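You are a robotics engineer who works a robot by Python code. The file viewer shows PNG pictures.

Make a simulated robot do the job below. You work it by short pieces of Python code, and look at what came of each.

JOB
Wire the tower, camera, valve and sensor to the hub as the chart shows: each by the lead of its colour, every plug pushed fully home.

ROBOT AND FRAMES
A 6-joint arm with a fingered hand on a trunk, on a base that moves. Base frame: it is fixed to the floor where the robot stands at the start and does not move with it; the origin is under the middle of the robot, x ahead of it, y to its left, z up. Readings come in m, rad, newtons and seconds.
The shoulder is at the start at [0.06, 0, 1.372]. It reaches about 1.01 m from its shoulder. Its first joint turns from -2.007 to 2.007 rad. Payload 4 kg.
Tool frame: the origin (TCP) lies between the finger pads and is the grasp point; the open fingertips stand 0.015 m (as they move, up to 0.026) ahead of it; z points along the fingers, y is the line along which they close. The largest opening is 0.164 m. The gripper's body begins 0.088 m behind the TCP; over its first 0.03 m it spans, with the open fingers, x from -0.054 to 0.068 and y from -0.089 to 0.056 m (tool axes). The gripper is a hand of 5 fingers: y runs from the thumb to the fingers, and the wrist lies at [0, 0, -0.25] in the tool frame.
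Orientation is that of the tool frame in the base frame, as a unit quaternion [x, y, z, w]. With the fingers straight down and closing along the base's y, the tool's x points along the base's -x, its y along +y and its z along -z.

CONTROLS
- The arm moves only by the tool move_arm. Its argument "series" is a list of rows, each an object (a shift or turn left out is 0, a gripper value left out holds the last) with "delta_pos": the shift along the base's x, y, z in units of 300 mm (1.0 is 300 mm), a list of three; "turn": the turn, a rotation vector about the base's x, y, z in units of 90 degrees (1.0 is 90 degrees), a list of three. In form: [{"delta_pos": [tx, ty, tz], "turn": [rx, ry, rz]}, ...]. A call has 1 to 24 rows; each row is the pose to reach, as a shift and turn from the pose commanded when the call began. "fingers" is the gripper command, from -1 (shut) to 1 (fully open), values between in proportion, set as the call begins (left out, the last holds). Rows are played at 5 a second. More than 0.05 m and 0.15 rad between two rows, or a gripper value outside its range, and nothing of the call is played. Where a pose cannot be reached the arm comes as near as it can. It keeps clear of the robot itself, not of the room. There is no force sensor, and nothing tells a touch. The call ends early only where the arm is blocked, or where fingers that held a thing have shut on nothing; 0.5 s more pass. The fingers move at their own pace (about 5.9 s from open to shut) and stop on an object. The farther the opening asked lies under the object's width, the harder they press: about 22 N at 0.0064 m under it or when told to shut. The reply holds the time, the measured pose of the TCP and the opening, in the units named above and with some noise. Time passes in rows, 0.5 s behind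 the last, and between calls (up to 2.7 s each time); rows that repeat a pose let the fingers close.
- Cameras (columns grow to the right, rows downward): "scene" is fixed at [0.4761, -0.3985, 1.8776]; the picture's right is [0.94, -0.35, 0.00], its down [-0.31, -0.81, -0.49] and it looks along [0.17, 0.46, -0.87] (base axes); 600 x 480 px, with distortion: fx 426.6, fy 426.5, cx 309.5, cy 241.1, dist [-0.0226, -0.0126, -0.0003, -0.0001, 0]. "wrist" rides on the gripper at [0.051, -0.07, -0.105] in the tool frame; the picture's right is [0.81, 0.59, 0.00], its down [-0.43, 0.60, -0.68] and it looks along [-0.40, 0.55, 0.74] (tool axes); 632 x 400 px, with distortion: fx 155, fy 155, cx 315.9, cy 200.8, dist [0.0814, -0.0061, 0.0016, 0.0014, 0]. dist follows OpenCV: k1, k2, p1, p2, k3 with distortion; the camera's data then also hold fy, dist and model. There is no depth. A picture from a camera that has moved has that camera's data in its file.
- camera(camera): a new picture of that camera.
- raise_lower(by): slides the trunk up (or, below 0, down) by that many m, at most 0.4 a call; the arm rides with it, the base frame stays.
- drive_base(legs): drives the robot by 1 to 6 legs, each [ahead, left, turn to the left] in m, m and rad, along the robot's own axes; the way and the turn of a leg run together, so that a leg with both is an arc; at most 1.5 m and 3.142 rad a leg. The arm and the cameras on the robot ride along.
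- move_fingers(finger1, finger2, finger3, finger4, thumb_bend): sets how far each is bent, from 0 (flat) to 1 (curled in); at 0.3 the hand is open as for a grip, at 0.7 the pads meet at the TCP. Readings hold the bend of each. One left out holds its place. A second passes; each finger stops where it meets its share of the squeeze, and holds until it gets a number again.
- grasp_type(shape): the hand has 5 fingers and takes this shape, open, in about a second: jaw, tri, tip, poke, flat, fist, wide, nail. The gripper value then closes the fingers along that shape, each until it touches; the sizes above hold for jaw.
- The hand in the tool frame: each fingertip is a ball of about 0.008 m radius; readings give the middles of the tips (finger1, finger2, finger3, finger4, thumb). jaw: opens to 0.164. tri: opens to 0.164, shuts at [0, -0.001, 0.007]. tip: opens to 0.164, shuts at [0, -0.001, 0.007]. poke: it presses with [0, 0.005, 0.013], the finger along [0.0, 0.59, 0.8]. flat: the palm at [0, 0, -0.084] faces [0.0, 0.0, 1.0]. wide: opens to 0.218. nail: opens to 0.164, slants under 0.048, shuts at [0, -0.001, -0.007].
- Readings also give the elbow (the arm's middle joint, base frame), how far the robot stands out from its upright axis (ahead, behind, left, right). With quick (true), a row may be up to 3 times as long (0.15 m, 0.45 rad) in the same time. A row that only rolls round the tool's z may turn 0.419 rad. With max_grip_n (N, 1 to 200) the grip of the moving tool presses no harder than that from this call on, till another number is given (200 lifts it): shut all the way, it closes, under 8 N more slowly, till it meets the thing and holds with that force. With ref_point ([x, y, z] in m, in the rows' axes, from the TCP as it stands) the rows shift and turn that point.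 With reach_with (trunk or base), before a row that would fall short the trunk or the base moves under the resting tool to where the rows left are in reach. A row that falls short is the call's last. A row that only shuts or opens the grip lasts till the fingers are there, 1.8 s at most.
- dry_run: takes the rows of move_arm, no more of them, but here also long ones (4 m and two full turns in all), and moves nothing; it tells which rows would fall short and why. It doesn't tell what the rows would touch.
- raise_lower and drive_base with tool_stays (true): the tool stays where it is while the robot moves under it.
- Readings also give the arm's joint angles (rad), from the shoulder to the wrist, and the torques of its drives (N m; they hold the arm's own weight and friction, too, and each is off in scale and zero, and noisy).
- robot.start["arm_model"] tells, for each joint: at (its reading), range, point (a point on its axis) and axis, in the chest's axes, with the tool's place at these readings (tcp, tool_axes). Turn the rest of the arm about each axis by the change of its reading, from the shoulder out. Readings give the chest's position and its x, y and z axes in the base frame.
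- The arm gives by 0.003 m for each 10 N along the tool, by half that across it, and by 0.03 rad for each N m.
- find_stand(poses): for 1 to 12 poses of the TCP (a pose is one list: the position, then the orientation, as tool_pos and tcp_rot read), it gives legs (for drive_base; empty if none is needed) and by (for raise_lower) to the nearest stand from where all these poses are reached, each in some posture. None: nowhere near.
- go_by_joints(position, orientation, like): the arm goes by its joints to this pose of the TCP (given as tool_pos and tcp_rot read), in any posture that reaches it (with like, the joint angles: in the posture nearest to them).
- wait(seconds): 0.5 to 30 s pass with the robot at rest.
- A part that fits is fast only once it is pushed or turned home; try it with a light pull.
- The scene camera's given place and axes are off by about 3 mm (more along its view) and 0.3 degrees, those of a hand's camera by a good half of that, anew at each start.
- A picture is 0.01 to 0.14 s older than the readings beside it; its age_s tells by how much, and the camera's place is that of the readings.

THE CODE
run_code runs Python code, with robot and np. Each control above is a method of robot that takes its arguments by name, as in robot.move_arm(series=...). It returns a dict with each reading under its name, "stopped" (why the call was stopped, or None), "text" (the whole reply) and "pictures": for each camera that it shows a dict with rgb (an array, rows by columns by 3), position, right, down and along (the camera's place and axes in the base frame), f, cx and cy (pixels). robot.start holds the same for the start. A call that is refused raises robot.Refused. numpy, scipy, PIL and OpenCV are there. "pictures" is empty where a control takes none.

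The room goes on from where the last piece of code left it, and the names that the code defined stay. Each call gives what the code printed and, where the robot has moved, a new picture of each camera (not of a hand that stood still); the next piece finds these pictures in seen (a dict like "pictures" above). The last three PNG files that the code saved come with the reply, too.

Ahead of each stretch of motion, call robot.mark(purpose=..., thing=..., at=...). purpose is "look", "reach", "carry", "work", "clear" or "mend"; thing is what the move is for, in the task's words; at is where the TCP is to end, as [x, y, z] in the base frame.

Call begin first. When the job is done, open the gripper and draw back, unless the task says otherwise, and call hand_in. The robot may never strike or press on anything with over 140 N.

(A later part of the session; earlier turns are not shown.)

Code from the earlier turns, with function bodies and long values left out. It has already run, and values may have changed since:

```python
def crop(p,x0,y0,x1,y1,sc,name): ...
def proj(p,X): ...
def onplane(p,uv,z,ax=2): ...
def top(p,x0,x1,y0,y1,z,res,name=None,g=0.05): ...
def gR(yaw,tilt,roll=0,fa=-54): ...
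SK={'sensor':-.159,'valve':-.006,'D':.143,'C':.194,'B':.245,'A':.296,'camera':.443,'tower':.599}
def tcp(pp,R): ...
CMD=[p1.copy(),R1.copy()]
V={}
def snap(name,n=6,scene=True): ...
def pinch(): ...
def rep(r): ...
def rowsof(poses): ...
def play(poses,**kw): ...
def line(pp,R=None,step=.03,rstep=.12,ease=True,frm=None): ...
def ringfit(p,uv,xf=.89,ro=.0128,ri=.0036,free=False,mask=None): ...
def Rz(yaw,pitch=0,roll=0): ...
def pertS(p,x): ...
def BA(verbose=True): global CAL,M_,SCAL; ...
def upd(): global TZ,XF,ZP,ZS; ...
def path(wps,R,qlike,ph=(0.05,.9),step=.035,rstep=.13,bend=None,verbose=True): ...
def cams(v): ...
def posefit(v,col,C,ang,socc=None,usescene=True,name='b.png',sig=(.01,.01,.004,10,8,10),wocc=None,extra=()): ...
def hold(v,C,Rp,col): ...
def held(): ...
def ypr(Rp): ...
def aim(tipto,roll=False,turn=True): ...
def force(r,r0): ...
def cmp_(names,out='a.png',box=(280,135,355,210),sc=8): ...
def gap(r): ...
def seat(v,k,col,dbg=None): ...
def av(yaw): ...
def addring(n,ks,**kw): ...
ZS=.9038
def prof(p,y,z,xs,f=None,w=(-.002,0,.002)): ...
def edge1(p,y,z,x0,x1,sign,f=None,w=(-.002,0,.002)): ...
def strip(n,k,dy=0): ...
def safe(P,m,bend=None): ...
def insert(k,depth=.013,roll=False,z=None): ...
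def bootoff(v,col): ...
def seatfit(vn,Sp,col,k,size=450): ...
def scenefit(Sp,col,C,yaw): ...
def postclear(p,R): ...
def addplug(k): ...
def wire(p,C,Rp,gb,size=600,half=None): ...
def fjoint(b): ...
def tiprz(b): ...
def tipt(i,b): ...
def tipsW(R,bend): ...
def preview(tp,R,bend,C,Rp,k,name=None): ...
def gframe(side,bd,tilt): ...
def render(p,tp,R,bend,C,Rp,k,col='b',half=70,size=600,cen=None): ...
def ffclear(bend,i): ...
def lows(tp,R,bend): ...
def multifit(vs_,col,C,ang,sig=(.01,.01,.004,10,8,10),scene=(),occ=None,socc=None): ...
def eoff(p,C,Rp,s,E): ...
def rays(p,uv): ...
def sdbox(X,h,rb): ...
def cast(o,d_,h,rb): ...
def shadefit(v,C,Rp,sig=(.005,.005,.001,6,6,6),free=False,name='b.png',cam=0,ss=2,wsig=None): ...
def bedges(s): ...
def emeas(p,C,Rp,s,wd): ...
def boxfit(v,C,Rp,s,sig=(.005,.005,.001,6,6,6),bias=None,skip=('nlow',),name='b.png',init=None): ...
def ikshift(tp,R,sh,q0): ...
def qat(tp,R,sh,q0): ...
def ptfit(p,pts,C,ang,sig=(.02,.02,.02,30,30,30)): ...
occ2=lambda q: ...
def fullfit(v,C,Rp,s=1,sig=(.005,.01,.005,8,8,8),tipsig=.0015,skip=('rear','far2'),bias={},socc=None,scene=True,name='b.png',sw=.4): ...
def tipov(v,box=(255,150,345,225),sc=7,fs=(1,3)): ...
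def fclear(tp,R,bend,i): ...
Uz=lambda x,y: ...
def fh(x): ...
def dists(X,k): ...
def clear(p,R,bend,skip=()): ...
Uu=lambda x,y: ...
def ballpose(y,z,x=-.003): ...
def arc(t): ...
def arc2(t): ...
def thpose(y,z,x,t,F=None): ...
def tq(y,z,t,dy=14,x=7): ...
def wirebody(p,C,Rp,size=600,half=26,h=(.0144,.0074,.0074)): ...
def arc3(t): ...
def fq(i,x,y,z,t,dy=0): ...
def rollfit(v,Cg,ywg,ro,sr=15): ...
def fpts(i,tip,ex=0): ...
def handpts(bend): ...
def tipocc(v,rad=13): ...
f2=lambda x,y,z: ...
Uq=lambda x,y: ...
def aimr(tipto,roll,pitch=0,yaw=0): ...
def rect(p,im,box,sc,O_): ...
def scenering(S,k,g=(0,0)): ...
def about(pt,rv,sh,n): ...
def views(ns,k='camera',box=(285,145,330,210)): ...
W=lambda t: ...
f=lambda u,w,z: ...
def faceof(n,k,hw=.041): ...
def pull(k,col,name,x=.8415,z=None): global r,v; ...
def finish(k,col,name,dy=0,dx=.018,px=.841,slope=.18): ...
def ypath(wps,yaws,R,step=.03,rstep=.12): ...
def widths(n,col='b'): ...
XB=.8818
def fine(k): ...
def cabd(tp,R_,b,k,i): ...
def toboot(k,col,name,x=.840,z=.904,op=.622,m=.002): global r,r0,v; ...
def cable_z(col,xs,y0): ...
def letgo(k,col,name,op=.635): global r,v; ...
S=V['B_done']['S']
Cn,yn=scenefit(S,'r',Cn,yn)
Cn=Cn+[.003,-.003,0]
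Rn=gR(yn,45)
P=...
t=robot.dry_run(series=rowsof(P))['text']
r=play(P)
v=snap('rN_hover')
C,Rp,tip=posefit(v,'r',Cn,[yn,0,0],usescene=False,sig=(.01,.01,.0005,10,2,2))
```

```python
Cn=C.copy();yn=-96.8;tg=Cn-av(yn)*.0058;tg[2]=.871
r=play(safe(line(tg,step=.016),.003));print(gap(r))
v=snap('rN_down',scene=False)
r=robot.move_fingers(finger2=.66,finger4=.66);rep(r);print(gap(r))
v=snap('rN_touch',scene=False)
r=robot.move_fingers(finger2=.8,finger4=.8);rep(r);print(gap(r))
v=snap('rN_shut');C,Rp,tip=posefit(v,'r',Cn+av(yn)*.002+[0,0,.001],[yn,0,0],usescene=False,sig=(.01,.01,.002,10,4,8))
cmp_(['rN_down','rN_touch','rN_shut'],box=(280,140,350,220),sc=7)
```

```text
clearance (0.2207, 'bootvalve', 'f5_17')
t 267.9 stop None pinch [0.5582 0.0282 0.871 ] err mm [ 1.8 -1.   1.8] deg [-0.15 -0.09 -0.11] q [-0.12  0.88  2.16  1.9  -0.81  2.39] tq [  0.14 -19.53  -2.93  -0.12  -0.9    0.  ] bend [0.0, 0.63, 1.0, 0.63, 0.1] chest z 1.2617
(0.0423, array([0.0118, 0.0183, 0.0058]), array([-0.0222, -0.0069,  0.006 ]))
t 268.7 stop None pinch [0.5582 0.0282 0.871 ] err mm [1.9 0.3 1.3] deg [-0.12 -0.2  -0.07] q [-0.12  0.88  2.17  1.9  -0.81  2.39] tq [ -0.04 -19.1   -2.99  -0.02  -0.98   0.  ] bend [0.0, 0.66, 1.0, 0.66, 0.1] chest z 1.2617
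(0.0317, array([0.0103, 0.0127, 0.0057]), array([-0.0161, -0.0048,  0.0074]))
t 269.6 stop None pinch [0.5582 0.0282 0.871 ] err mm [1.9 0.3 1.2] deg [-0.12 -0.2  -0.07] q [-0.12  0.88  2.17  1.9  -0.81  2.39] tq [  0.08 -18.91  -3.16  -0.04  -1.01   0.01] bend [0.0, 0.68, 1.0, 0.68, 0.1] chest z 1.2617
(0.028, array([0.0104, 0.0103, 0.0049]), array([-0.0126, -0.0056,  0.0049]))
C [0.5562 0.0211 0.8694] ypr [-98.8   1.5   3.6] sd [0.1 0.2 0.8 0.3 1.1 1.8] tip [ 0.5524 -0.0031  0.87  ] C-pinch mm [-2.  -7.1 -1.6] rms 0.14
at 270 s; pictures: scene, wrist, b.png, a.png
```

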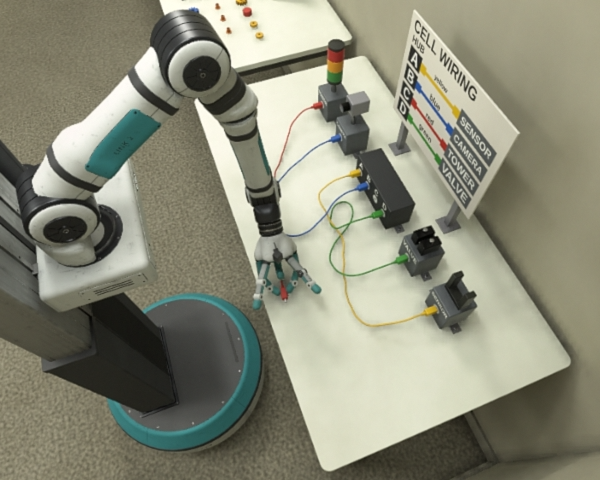

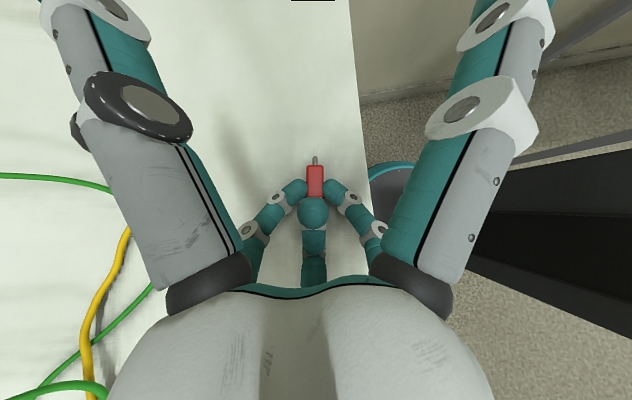

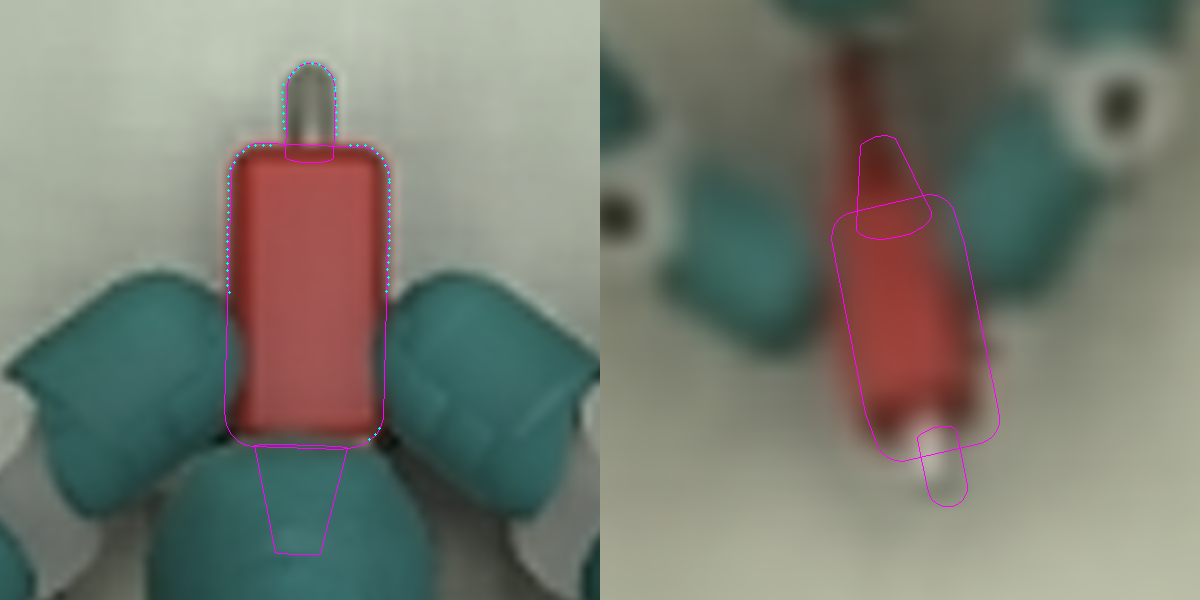

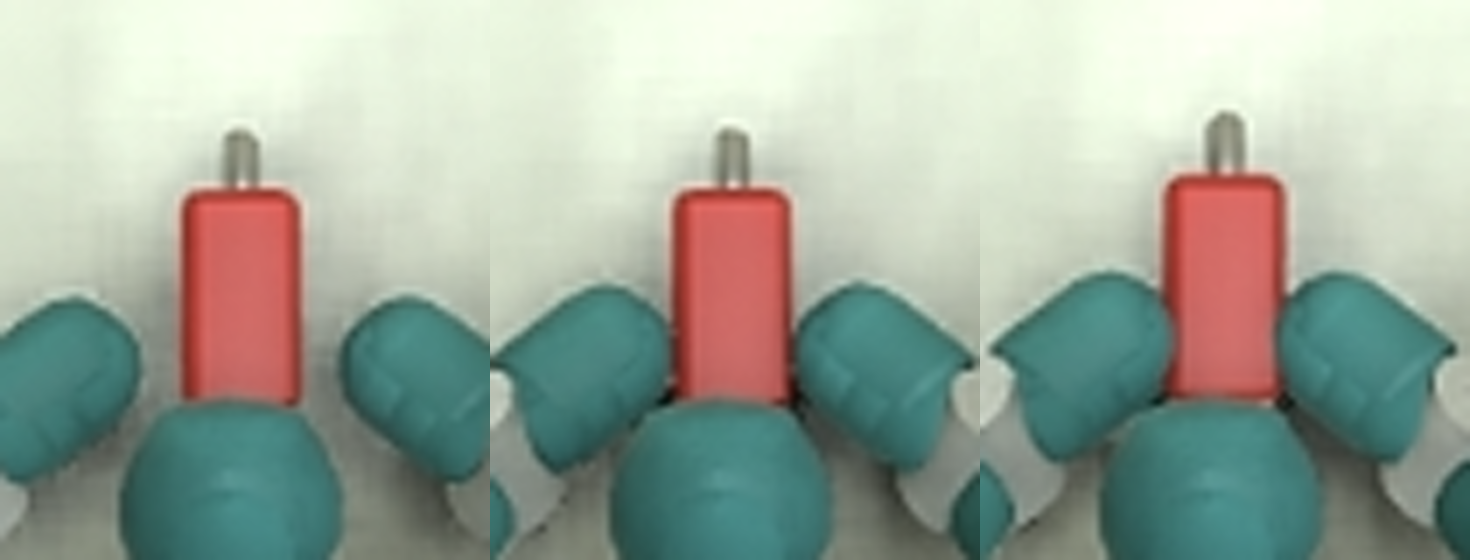

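```python
posefit(V['rN_down'],'r',Cn,[yn,0,0],usescene=False,sig=(.01,.01,.002,10,4,8),name=None)
hold(V['rN_shut'],np.array([.5562,.0210,.8686]),Rz(-98.5,0.5,0),'r');SK['C']=.1836
pp,R=aim([XB-.018,SK['C'],ZS]);print(pp)
P=safe(ypath([[.565,.042,.945],[.65,.045,.985],[.745,.085,.968],[.792,.162,.935],pp],[-94,-62,-22,-2],R,step=.034),.004)
print(robot.dry_run(series=rowsof(P))['text'][:300]);print([j['range'] for j in robot.start['arm_model']['joints']] if 'joints' in robot.start['arm_model'] else '')
```

```text
C [0.5564 0.022  0.8654] ypr [-96.8  -0.7   0.9] sd [0.1 0.2 0.9 0.3 1.1 1.4] tip [ 0.5535 -0.0024  0.865 ] C-pinch mm [-1.8 -6.2 -5.6] rms 0.07
[0.8318 0.1845 0.9063]
[0.559 0.033 0.892] yaw -97 [-0.14  0.82  2.19  1.95 -0.82  2.34] (0.2245, 'bootvalve', 'f5_17')
[0.56  0.038 0.918] yaw -96 [-0.15  0.74  2.23  1.98 -0.84  2.29] (0.23, 'bootvalve', 'f5_17')
[0.566 0.042 0.948] yaw -93 [-0.16  0.65  2.26  2.   -0.86  2.22] (0.2351, 'bootvalve', 'f5_17')
[0.584 0.043 0.964] yaw -87 [-0.17  0.6   2.29  1.92 -0.84  2.17] (0.2232, 'bootvalve', 'f5_17')
[0.602 0.044 0.974] yaw -80 [-0.16  0.57  2.3   1.83 -0.82  2.13] (0.2103, 'bootvalve', 'f5_17')
[0.621 0.044 0.98 ] yaw -73 [-0.15  0.54  2.32  1.72 -0.78  2.11] (0.199, 'bootvalve', 'f5_17')
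[0.639 0.044 0.984] yaw -66 [-0.13  0.53  2.33  1.59 -0.74  2.1 ] (0.186, 'vtop', 'f5_17')
[0.656 0.046 0.985] yaw -60 [-0.11  0.52  2.34  1.45 -0.71  2.1 ] (0.1685, 'vtop', 'f5_17')
[0.673 0.049 0.984] yaw -53 [-0.09  0.52  2.34  1.3  -0.67  2.12] (0.1533, 'vtop', 'f5_17')
[0.689 0.054 0.981] yaw -46 [-0.07  0.53  2.34  1.14 -0.63  2.15] (0.1412, 'vtop', 'f5_17')
[0.705 0.061 0.979] yaw -39 [-0.04  0.54  2.33  0.97 -0.6   2.19] (0.1332, 'vtop', 'f5_17')
[0.721 0.069 0.975] yaw -32 [-0.02  0.56  2.32  0.8  -0.57  2.24] (0.1245, 'hub', 'f5_17')
[0.737 0.079 0.971] yaw -25 [ 0.01  0.58  2.3   0.61 -0.55  2.29] (0.1139, 'hub', 'f5_17')
[0.752 0.093 0.965] yaw -19 [ 0.02  0.6   2.27  0.44 -0.53  2.35] (0.0975, 'bootD', 'f4_17')
[0.765 0.115 0.957] yaw -12 [ 0.01  0.63  2.24  0.28 -0.52  2.4 ] (0.0799, 'bootD', 'f4_17')
[0.779 0.143 0.946] yaw -6 [-0.01  0.68  2.2   0.16 -0.52  2.45] (0.0657, 'bootD', 'f4_17')
[0.796 0.165 0.932] yaw -1 [-0.03  0.73  2.14  0.09 -0.51  2.47] (0.0454, 'bootD', 'f2_17')
[0.816 0.178 0.918] yaw 1 [-0.05  0.79  2.06  0.06 -0.49  2.48] (0.0314, 'bootD', 'f2_17')
[0.832 0.184 0.906] yaw 1 [-0.05  0.84  2.    0.06 -0.47  2.47] (0.0234, 'bootB', 'f4_15')
19
clearance (0.0234, 'bootB', 'f4_15')
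every row is in reach
fingertips at the last pose, as now bent (base frame): [[0.893, 0.117, 0.989], [0.834, 0.17, 0.911], [0.813, 0.184, 0.964], [0.833, 0.197, 0.91], [0.889, 0.26, 0.999]]
at 270 s; pictures: scene, wrist
```

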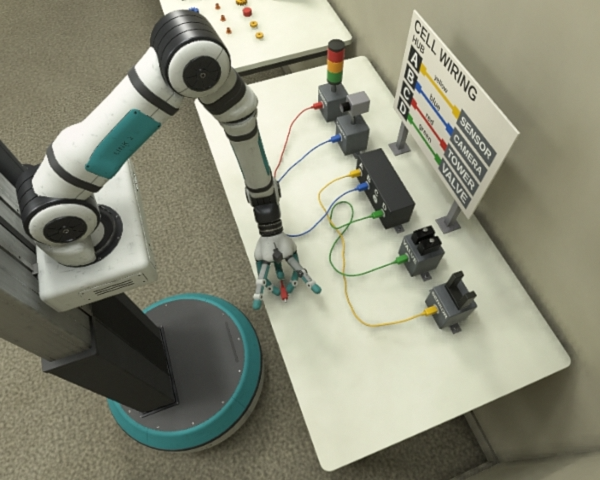

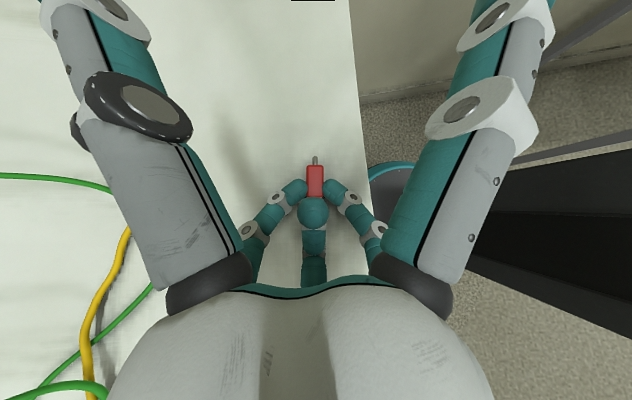

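```python
robot.mark(purpose='carry',thing='red lead: plug to hub socket C',at=P[-1][0].tolist())
r=play(P);print(gap(r))
v=snap('C_pre',n=10);p=cams(v)[0]
for xf in(XF,XB): print(xf,ringfit(p,proj(p,[XB,SK['C'],ZS])[0],xf=xf,ro=.0123,ri=.0034)[1])
C,Rp,tip=held();print('expected',C,ypr(Rp),tip)
C,Rp,tip=posefit(v,'r',C,ypr(Rp),usescene=False,sig=(.01,.01,.003,10,8,10))
crop(v,245,100,385,220,7,'a.png');crop(v['S'],335,175,395,225,16,'c.png')
```

```text
t 273.9 stop None pinch [0.8318 0.1845 0.9063] err mm [ 1.2 -0.7  0.6] deg [-0.07  0.21  0.26] q [-0.05  0.84  2.    0.06 -0.47  2.47] tq [ -0.26 -21.9   -5.95   0.12  -1.06   0.04] bend [0.0, 0.68, 1.0, 0.68, 0.1] chest z 1.2617
(0.028, array([0.0104, 0.0103, 0.0049]), array([-0.0126, -0.0056,  0.0049]))
0.883926179620128 [ 0.1832  0.8997  0.0124  0.0033 -0.    ]
0.8818 [ 0.1832  0.9045  0.012   0.0032 -0.    ]
expected [0.8392 0.1836 0.9038] [-0.     -0.     -0.5803] [0.8638 0.1836 0.9038]
C [0.8398 0.1836 0.9043] ypr [-0.6  9.7  4.9] sd [0.3 0.1 0.8 0.3 3.2 0.8] tip [0.864  0.1834 0.9084] C-pinch mm [ 7.9 -0.9 -2. ] rms 0.14
at 274 s; pictures: scene, wrist, b.png, a.png, c.png
```

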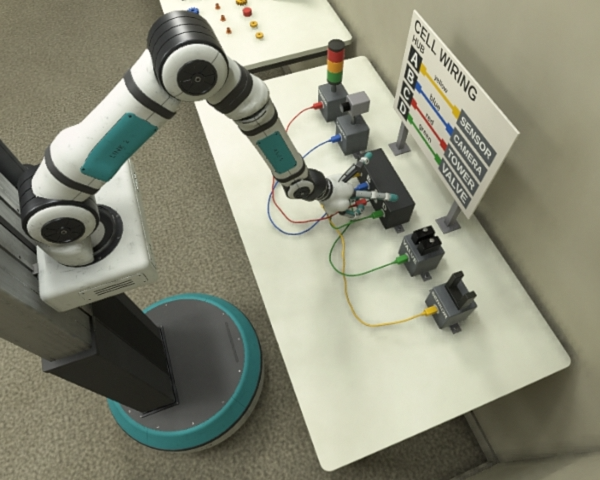

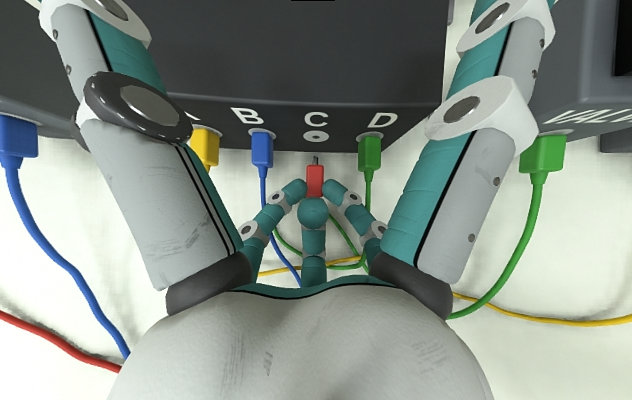

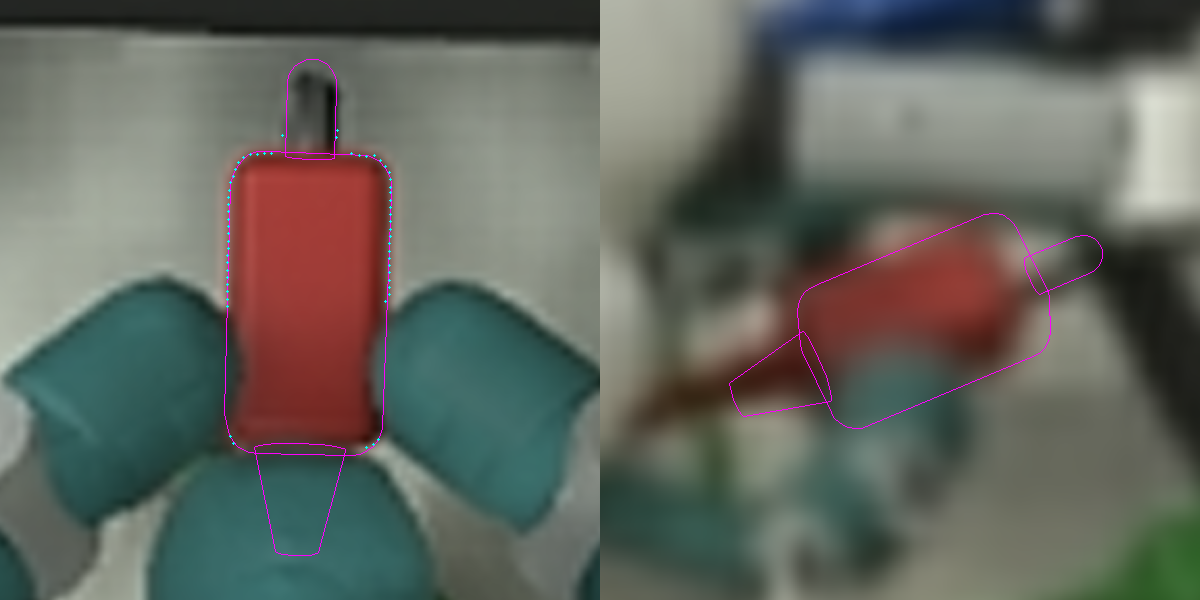

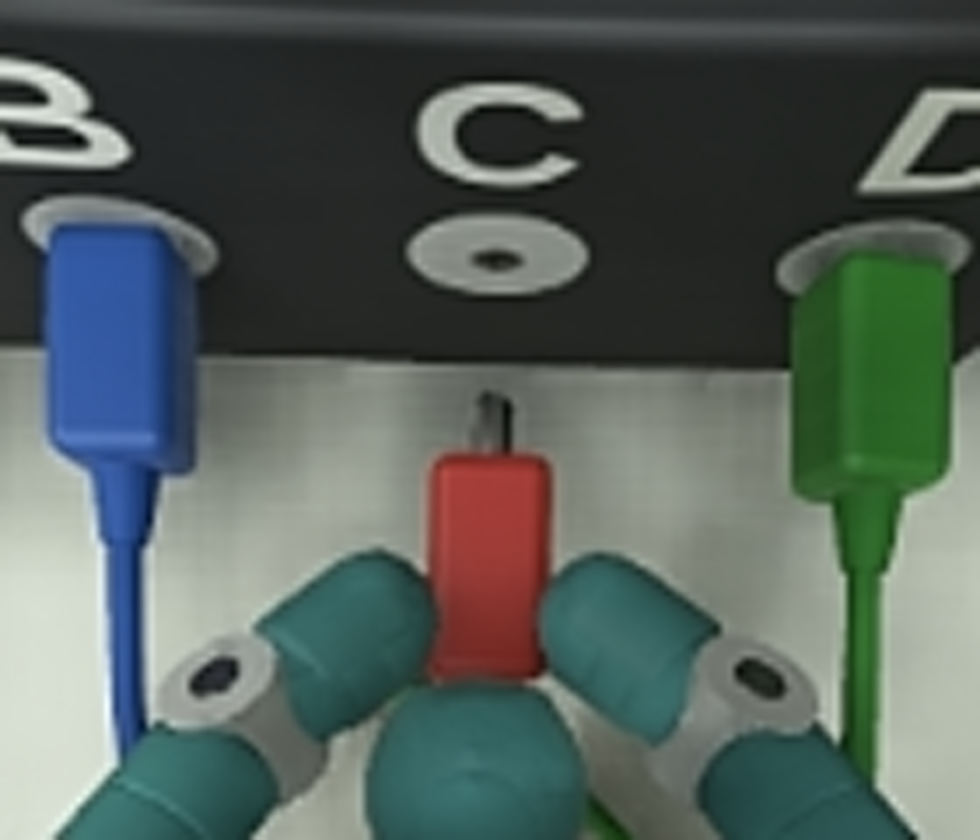

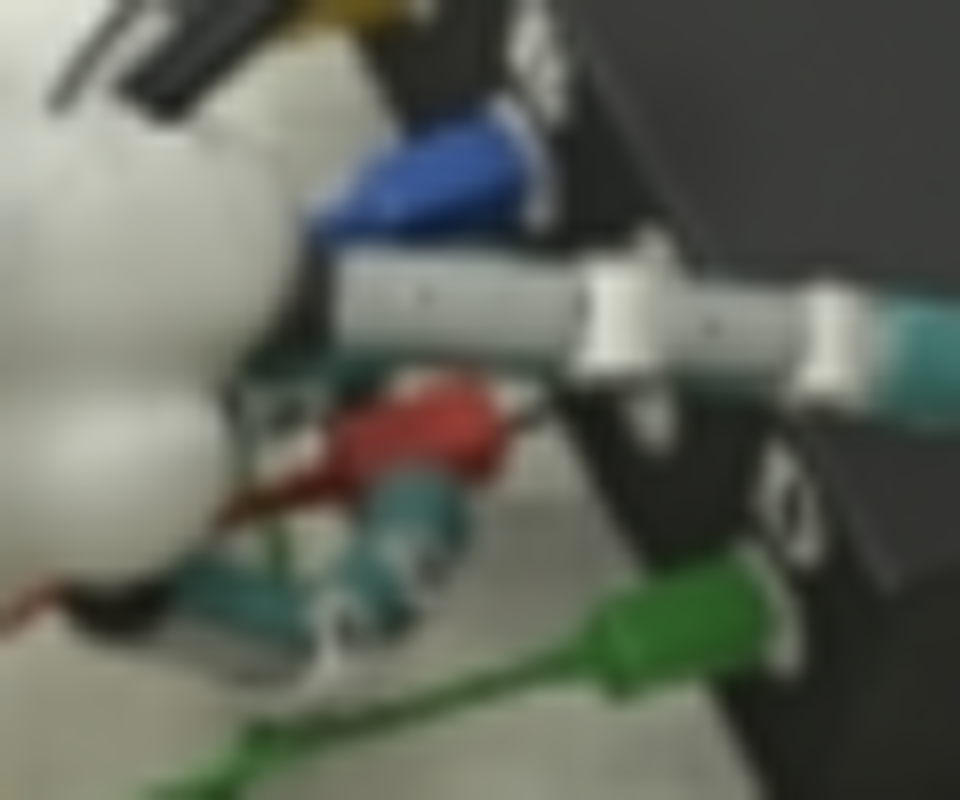

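```python
cmp_(['rN_shut','C_pre'],box=(300,150,330,202),sc=16)
f=lambda u,w:onplane(p,[245+(u+.5)/7-.5,100+(w+.5)/7-.5],XB,0)
a,b_,c,d=f(22,217),f(218,257),f(777,273),f(969,243);print(np.round([a,b_,c,d],4),(a[1]+b_[1]-c[1]-d[1])/2,p['position'])
```

```text
[[0.8818 0.2432 0.9108]
 [0.8818 0.2211 0.9018]
 [0.8818 0.1448 0.9013]
 [0.8818 0.1231 0.9103]] 0.09819491922718147 [0.8171 0.1824 1.0502]
at 274 s; pictures: a.png
```

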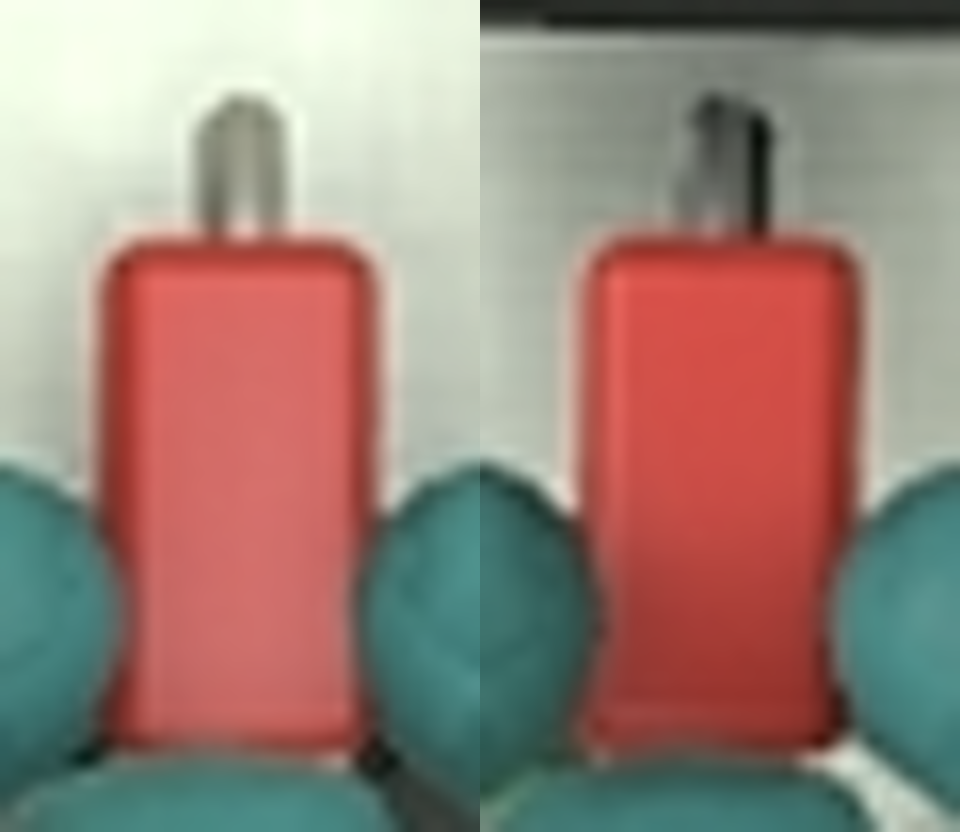

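```python
SK['C']=.1832;v=V['C_pre']
hold(v,np.array([.8393,.1836,.9041]),Rz(-.4,.7,3),'r')
r0=r;P=insert('C',depth=.0095,z=.9033)
for b in(.635,.645): print(b,clear(*P[-1],[0,b,1,b,.1],skip=('table',))[:2])
robot.mark(purpose='work',thing='red plug into hub socket C',at=P[-1][0].tolist())
r=play(P);print('F',force(r,r0),gap(r))
v=snap('C_push');seat(v,'C','r');cmp_(['C_pre','C_push'],box=(250,125,380,220),sc=6)
crop(v['S'],335,175,395,225,16,'c.png')
```

```text
clearance (0.0055, 'plugD', 'f2_11')
0.635 [(0.0, 'plugD', 'f2_11'), (0.0015, 'plugB', 'f4_13')]
0.645 [(0.0007, 'plugD', 'f2_11'), (0.002, 'plugB', 'f4_11')]
t 275.7 stop None pinch [0.8614 0.184  0.9072] err mm [-3.1 -1.8  1.8] deg [ 0.02  0.27 -0.1 ] q [-0.04  0.87  1.9   0.04 -0.39  2.48] tq [  0.76 -23.94 -10.84   0.02  -2.27   0.06] bend [0.0, 0.68, 1.0, 0.68, 0.1] chest z 1.2618
F [10.2449 -0.564  -3.0848] (0.0271, array([0.0085, 0.0118, 0.0046]), array([-0.0136, -0.0039,  0.005 ]))
gap mm 5.0 ring off [-0.1 -0.8]
at 276 s; pictures: scene, wrist, a.png, c.png
```

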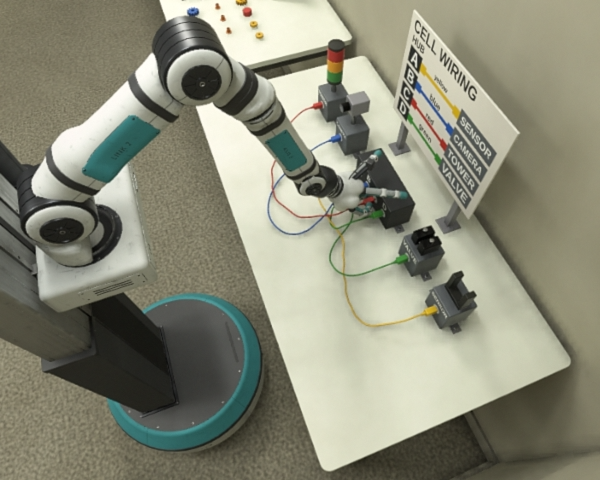

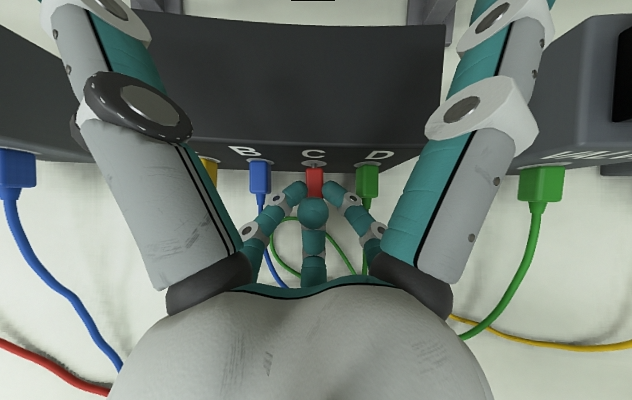

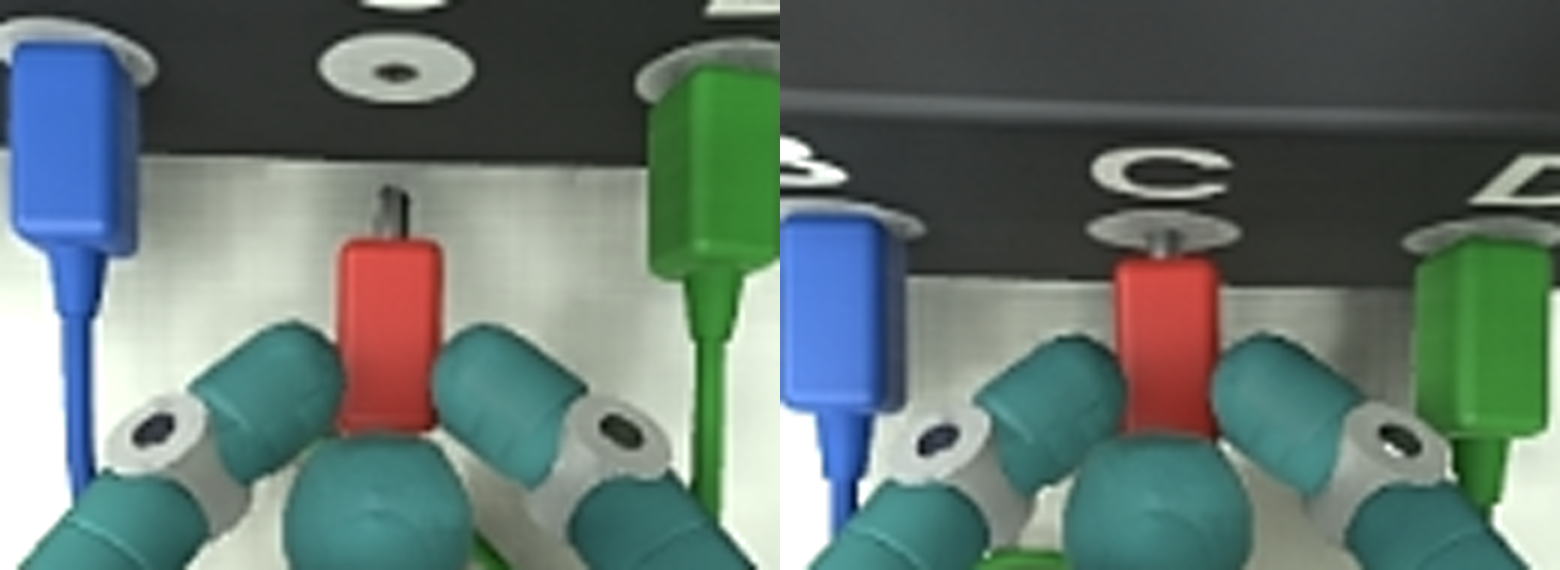

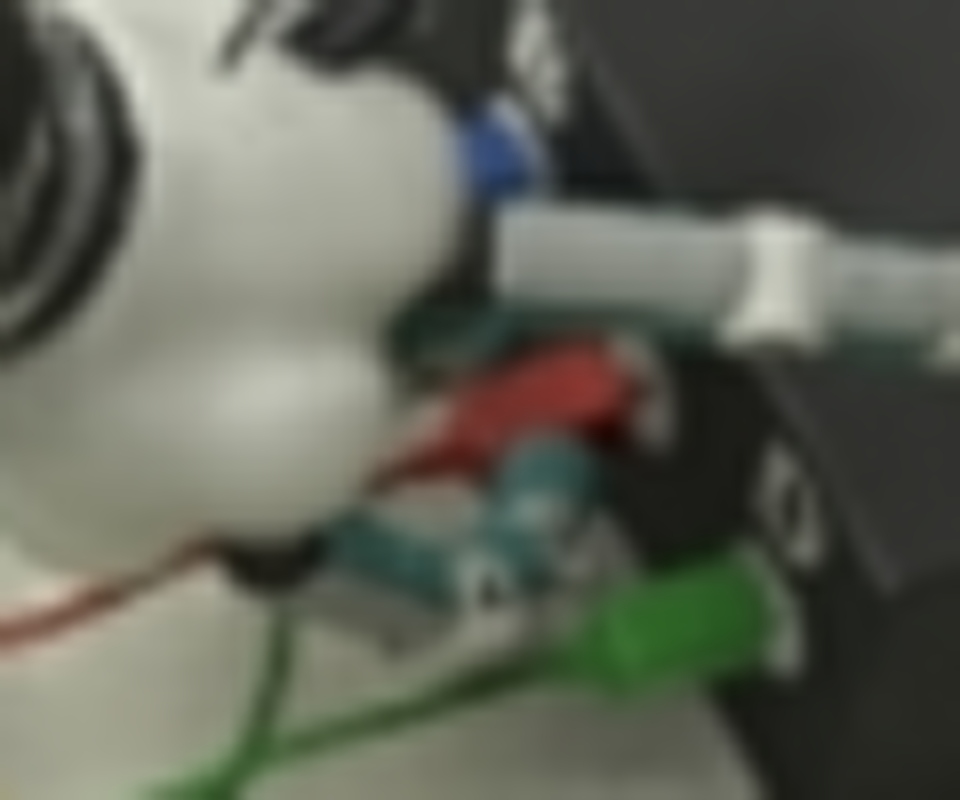

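```python
r=play(line(pinch()+[.0006,0,.003],step=.0016,ease=False));print('F',force(r,r0),gap(r))
v=snap('C_push2');g=seat(v,'C','r')
if g<.0049:
    toboot('C','r','red plug in hub socket C',x=.8392,z=.9028,op=.64,m=0);dy=bootoff(v,'r');cmp_(['C_push2','C_back'],box=(250,125,380,220),sc=6)
else: cmp_(['C_push','C_push2'],box=(250,125,380,220),sc=6)
crop(v['S'],335,175,395,225,16,'c.png')
```

```text
t 276.3 stop None pinch [0.862  0.184  0.9102] err mm [-2.6 -0.9 -0.3] deg [ 0.02  0.27 -0.1 ] q [-0.04  0.86  1.9   0.04 -0.38  2.48] tq [  0.33 -24.48 -10.83   0.18  -2.27  -0.03] bend [0.0, 0.68, 1.0, 0.68, 0.1] chest z 1.2618
F [ 9.1686 -0.5297 -1.7933] (0.0276, array([0.0089, 0.0121, 0.0055]), array([-0.0136, -0.0039,  0.005 ]))
gap mm 4.0 ring off [-0.3  0.1]
clearance (0.0028, 'plugD', 'f2_11')
t 277.6 stop None pinch [0.862  0.184  0.9102] err mm [ 2.3 -0.7  0.2] deg [-0.01  0.09  0.11] q [-0.04  0.86  1.9   0.03 -0.38  2.48] tq [ -0.04 -22.16  -7.05   0.12  -0.87   0.01] bend [0.0, 0.64, 1.0, 0.64, 0.1] chest z 1.2617
t 278.8 stop None pinch [0.8392 0.1832 0.9028] err mm [ 1.3 -1.6  0.8] deg [-0.15  0.2   0.03] q [-0.05  0.86  1.97  0.08 -0.47  2.48] tq [ -0.42 -22.32  -5.95   0.05  -1.02  -0.02] bend [0.0, 0.64, 1.0, 0.64, 0.1] chest z 1.2617
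gap mm 4.0 ring off [ 0.3 -0.8]
boot offset mm [-0.5 -0.2]
at 279 s; pictures: scene, wrist, a.png, c.png
```

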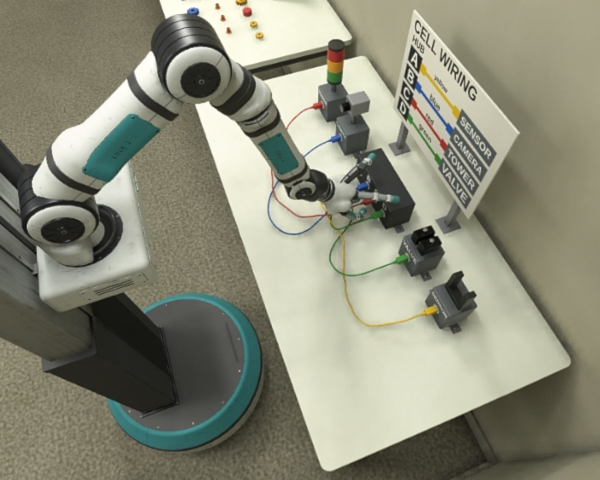

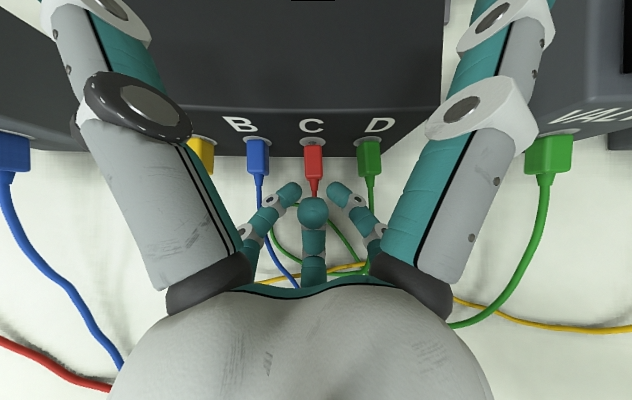

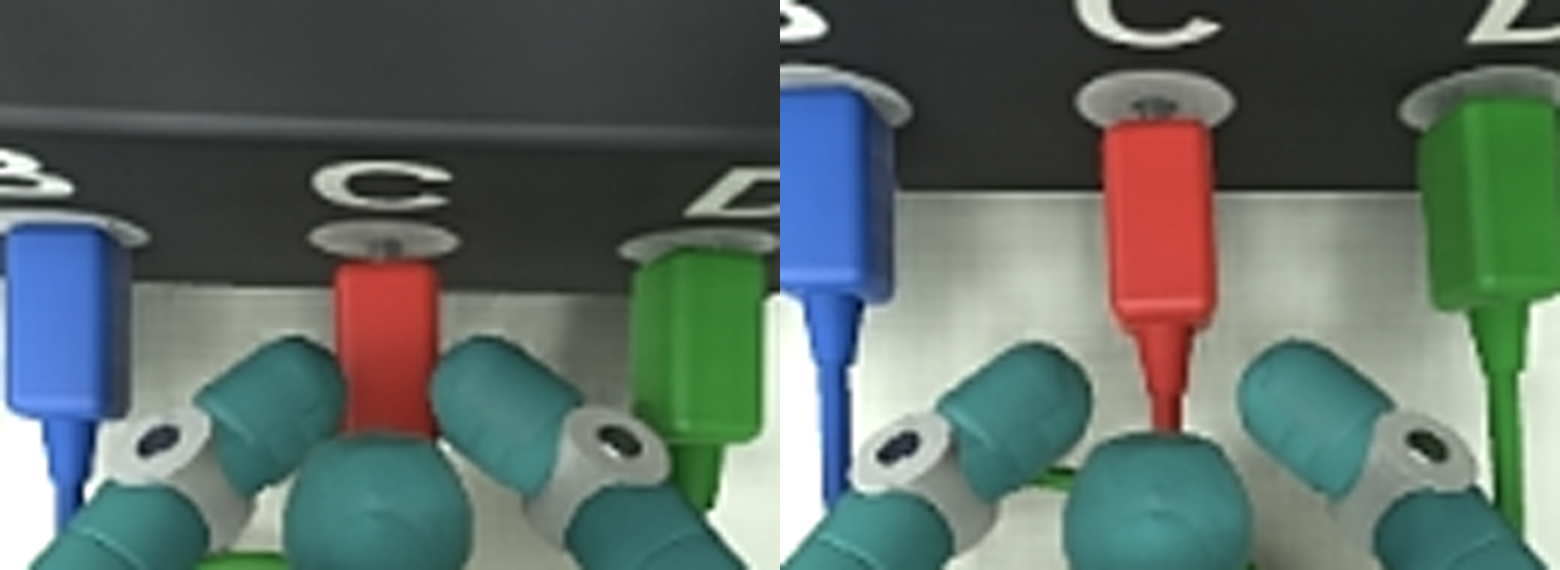

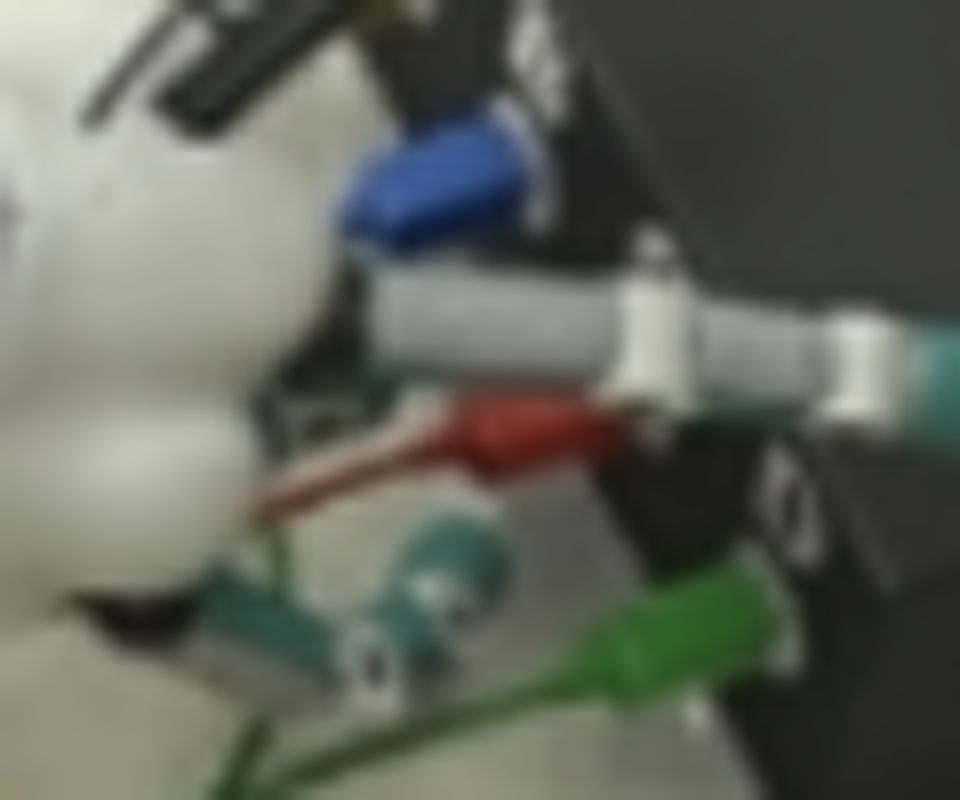

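```python
finish('C','r','red plug in hub socket C',dy=0,dx=.018,px=.8395,slope=.21)
cmp_(['C_pre','C_back','C_done'] if 'C_done' in V else ['C_pre','C_back'],out='b.png',box=(345,125,395,200),sc=9)
```

```text
t 280.1 stop None pinch [0.8392 0.1832 0.9028] err mm [-0.7 -0.8  0.2] deg [-0.26  0.36  0.15] q [-0.05  0.86  1.98  0.08 -0.47  2.48] tq [  0.06 -23.15  -7.34  -0.07  -1.43   0.03] bend [0.0, 0.69, 1.0, 0.68, 0.1] chest z 1.2617
(0.0191, array([0.0063, 0.007 , 0.0075]), array([-0.0091, -0.0042,  0.0082]))
t 282.4 stop None pinch [0.8572 0.1832 0.9064] err mm [-7.9 -0.1 -1.6] deg [0.03 1.02 0.28] q [-0.05  0.86  1.93  0.07 -0.42  2.48] tq [  1.2  -30.64 -17.46   0.08  -5.1    0.04] bend [0.0, 0.69, 1.0, 0.68, 0.1] chest z 1.2617
F [19.7928 -1.5049  2.6686] (0.0189, array([0.0037, 0.0104, 0.0071]), array([-0.0111, -0.0013,  0.007 ]))
gap mm -0.1 ring off [ 0.9 -0.2]
t 283.9 stop None pinch [0.8395 0.1832 0.9028] err mm [3.6 0.2 1.6] deg [-0.1  -0.11  0.16] q [-0.05  0.86  1.97  0.07 -0.48  2.49] tq [  0.18 -21.29  -4.61   0.11  -0.5    0.02] bend [0.0, 0.68, 1.0, 0.69, 0.1] chest z 1.2615
F [-2.1234 -0.8309 -0.7017] (0.0187, array([0.0064, 0.0088, 0.0072]), array([-0.0091, -0.0016,  0.0067]))
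gap mm 0.1 ring off [-0.1  0.3]
t 285.1 stop None pinch [0.8395 0.1832 0.9028] err mm [ 2.3 -0.4  1.3] deg [0.15 0.02 0.1 ] q [-0.05  0.86  1.97  0.07 -0.48  2.49] tq [ -0.1  -21.93  -6.28   0.03  -0.97  -0.01] bend [0.0, 0.63, 1.0, 0.63, 0.1] chest z 1.2611
gap mm 0.2 ring off [1.3 0. ]
at 285 s; pictures: scene, wrist, a.png, b.png
```

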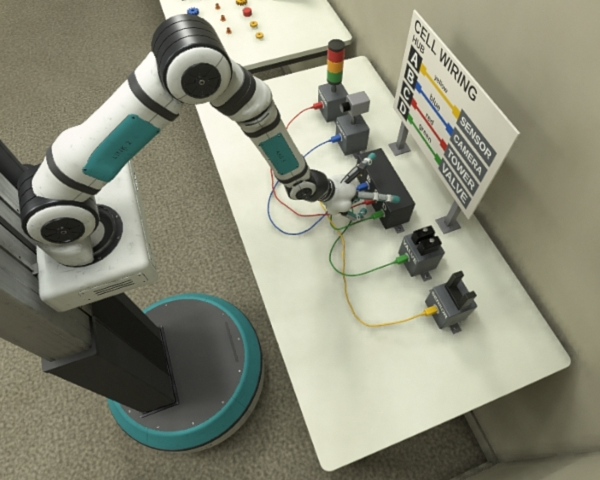

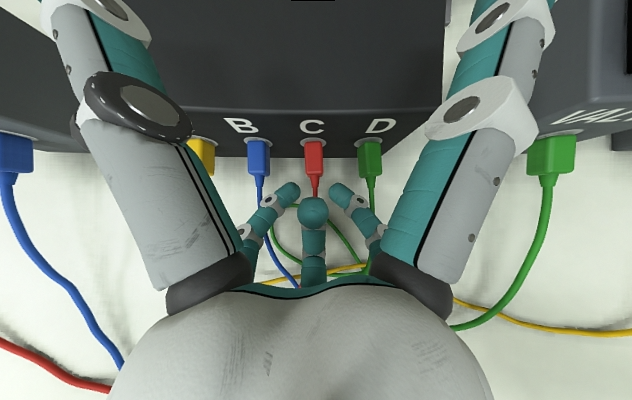

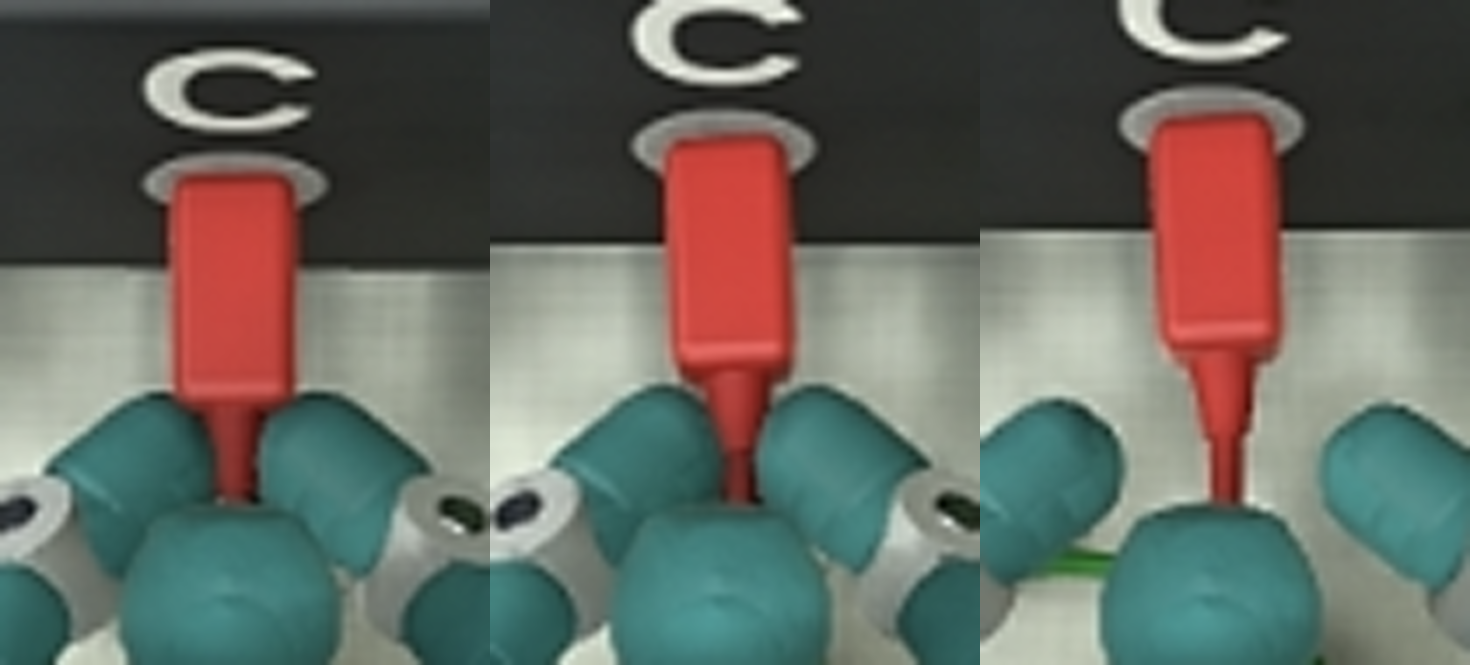

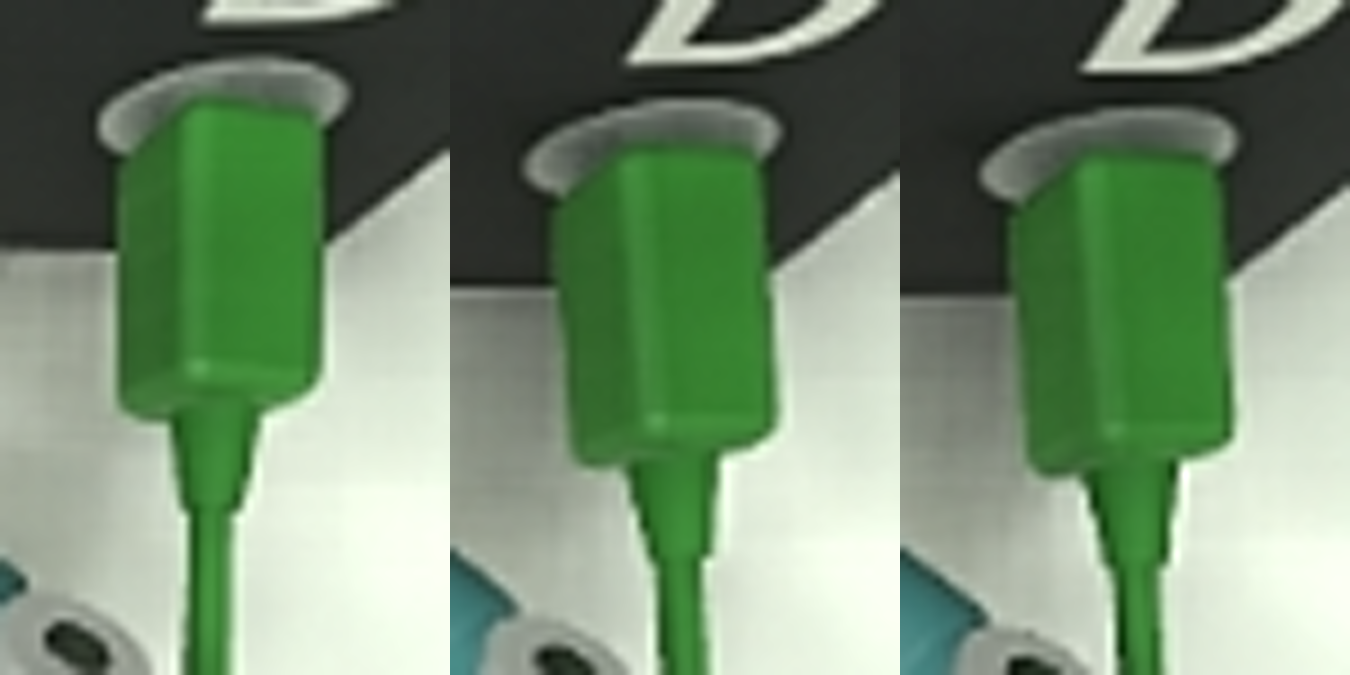

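```python
fine('C');SK['D']=.1332
for n in('D_back','D_boot','D_press','D_pull','D_done','valve_back','valve_boot','valve_press','valve_pull','valve_done'): V[n+'_old']=V[n]
P=safe(path([[.834,.1815,.924],[.835,.135,.924],[.8425,.1328,.9025]],gR(0,45),[0,1,0,1.9,0,-.5,2.5],step=.02),.002)
robot.mark(purpose='reach',thing='green plug in hub socket D',at=P[-1][0].tolist())
r=play(P);r0=r
v=snap('D_back');seat(v,'D','g');dy=bootoff(v,'g');cmp_(['D_back'],box=(235,125,360,220),sc=8)
```

```text
[0.836 0.183 0.915] yaw 0 pitch 0 [-0.05  0.83  2.    0.07 -0.48  2.48] (0.0109, 'bootC', 'f4_17') 0.0471
[0.834 0.175 0.924] yaw 1 pitch 1 [-0.03  0.8   2.02  0.02 -0.48  2.51] (0.0112, 'bootC', 'f4_17') 0.0562
[0.834 0.157 0.924] yaw 0 pitch 1 [ 0.    0.8   2.02 -0.01 -0.47  2.52] (0.0089, 'bootC', 'f4_17') 0.0562
[0.835 0.14  0.924] yaw -1 pitch 1 [ 0.04  0.8   2.02 -0.04 -0.47  2.53] (0.0121, 'bootD', 'f2_17') 0.0562
[0.839 0.133 0.914] yaw -0 pitch 0 [ 0.06  0.83  1.99 -0.09 -0.47  2.55] (0.0096, 'bootD', 'f4_17') 0.0459
[0.842 0.133 0.902] yaw -0 pitch 0 [ 0.06  0.87  1.96 -0.09 -0.47  2.55] (0.0066, 'plugD', 'f4_17') 0.0348
6 rows; end [ 0.06  0.87  1.96 -0.09 -0.47  2.55] min clear (0.0066, 'plugD', 'f4_17') (0.0348, 'table', 'f2_17')
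clearance (0.0066, 'plugD', 'f4_17')
t 286.8 stop None pinch [0.8425 0.1328 0.9025] err mm [ 3.  -2.4  2.3] deg [ 0.22  0.22 -0.2 ] q [ 0.06  0.86  1.96 -0.1  -0.46  2.57] tq [ -0.26 -22.04  -6.28   0.14  -0.98  -0.05] bend [0.0, 0.63, 1.0, 0.63, 0.1] chest z 1.2611
gap mm 1.1 ring off [ 2.2 -0.8]
boot offset mm [-0.1  0.2]
at 287 s; pictures: scene, wrist, a.png
```

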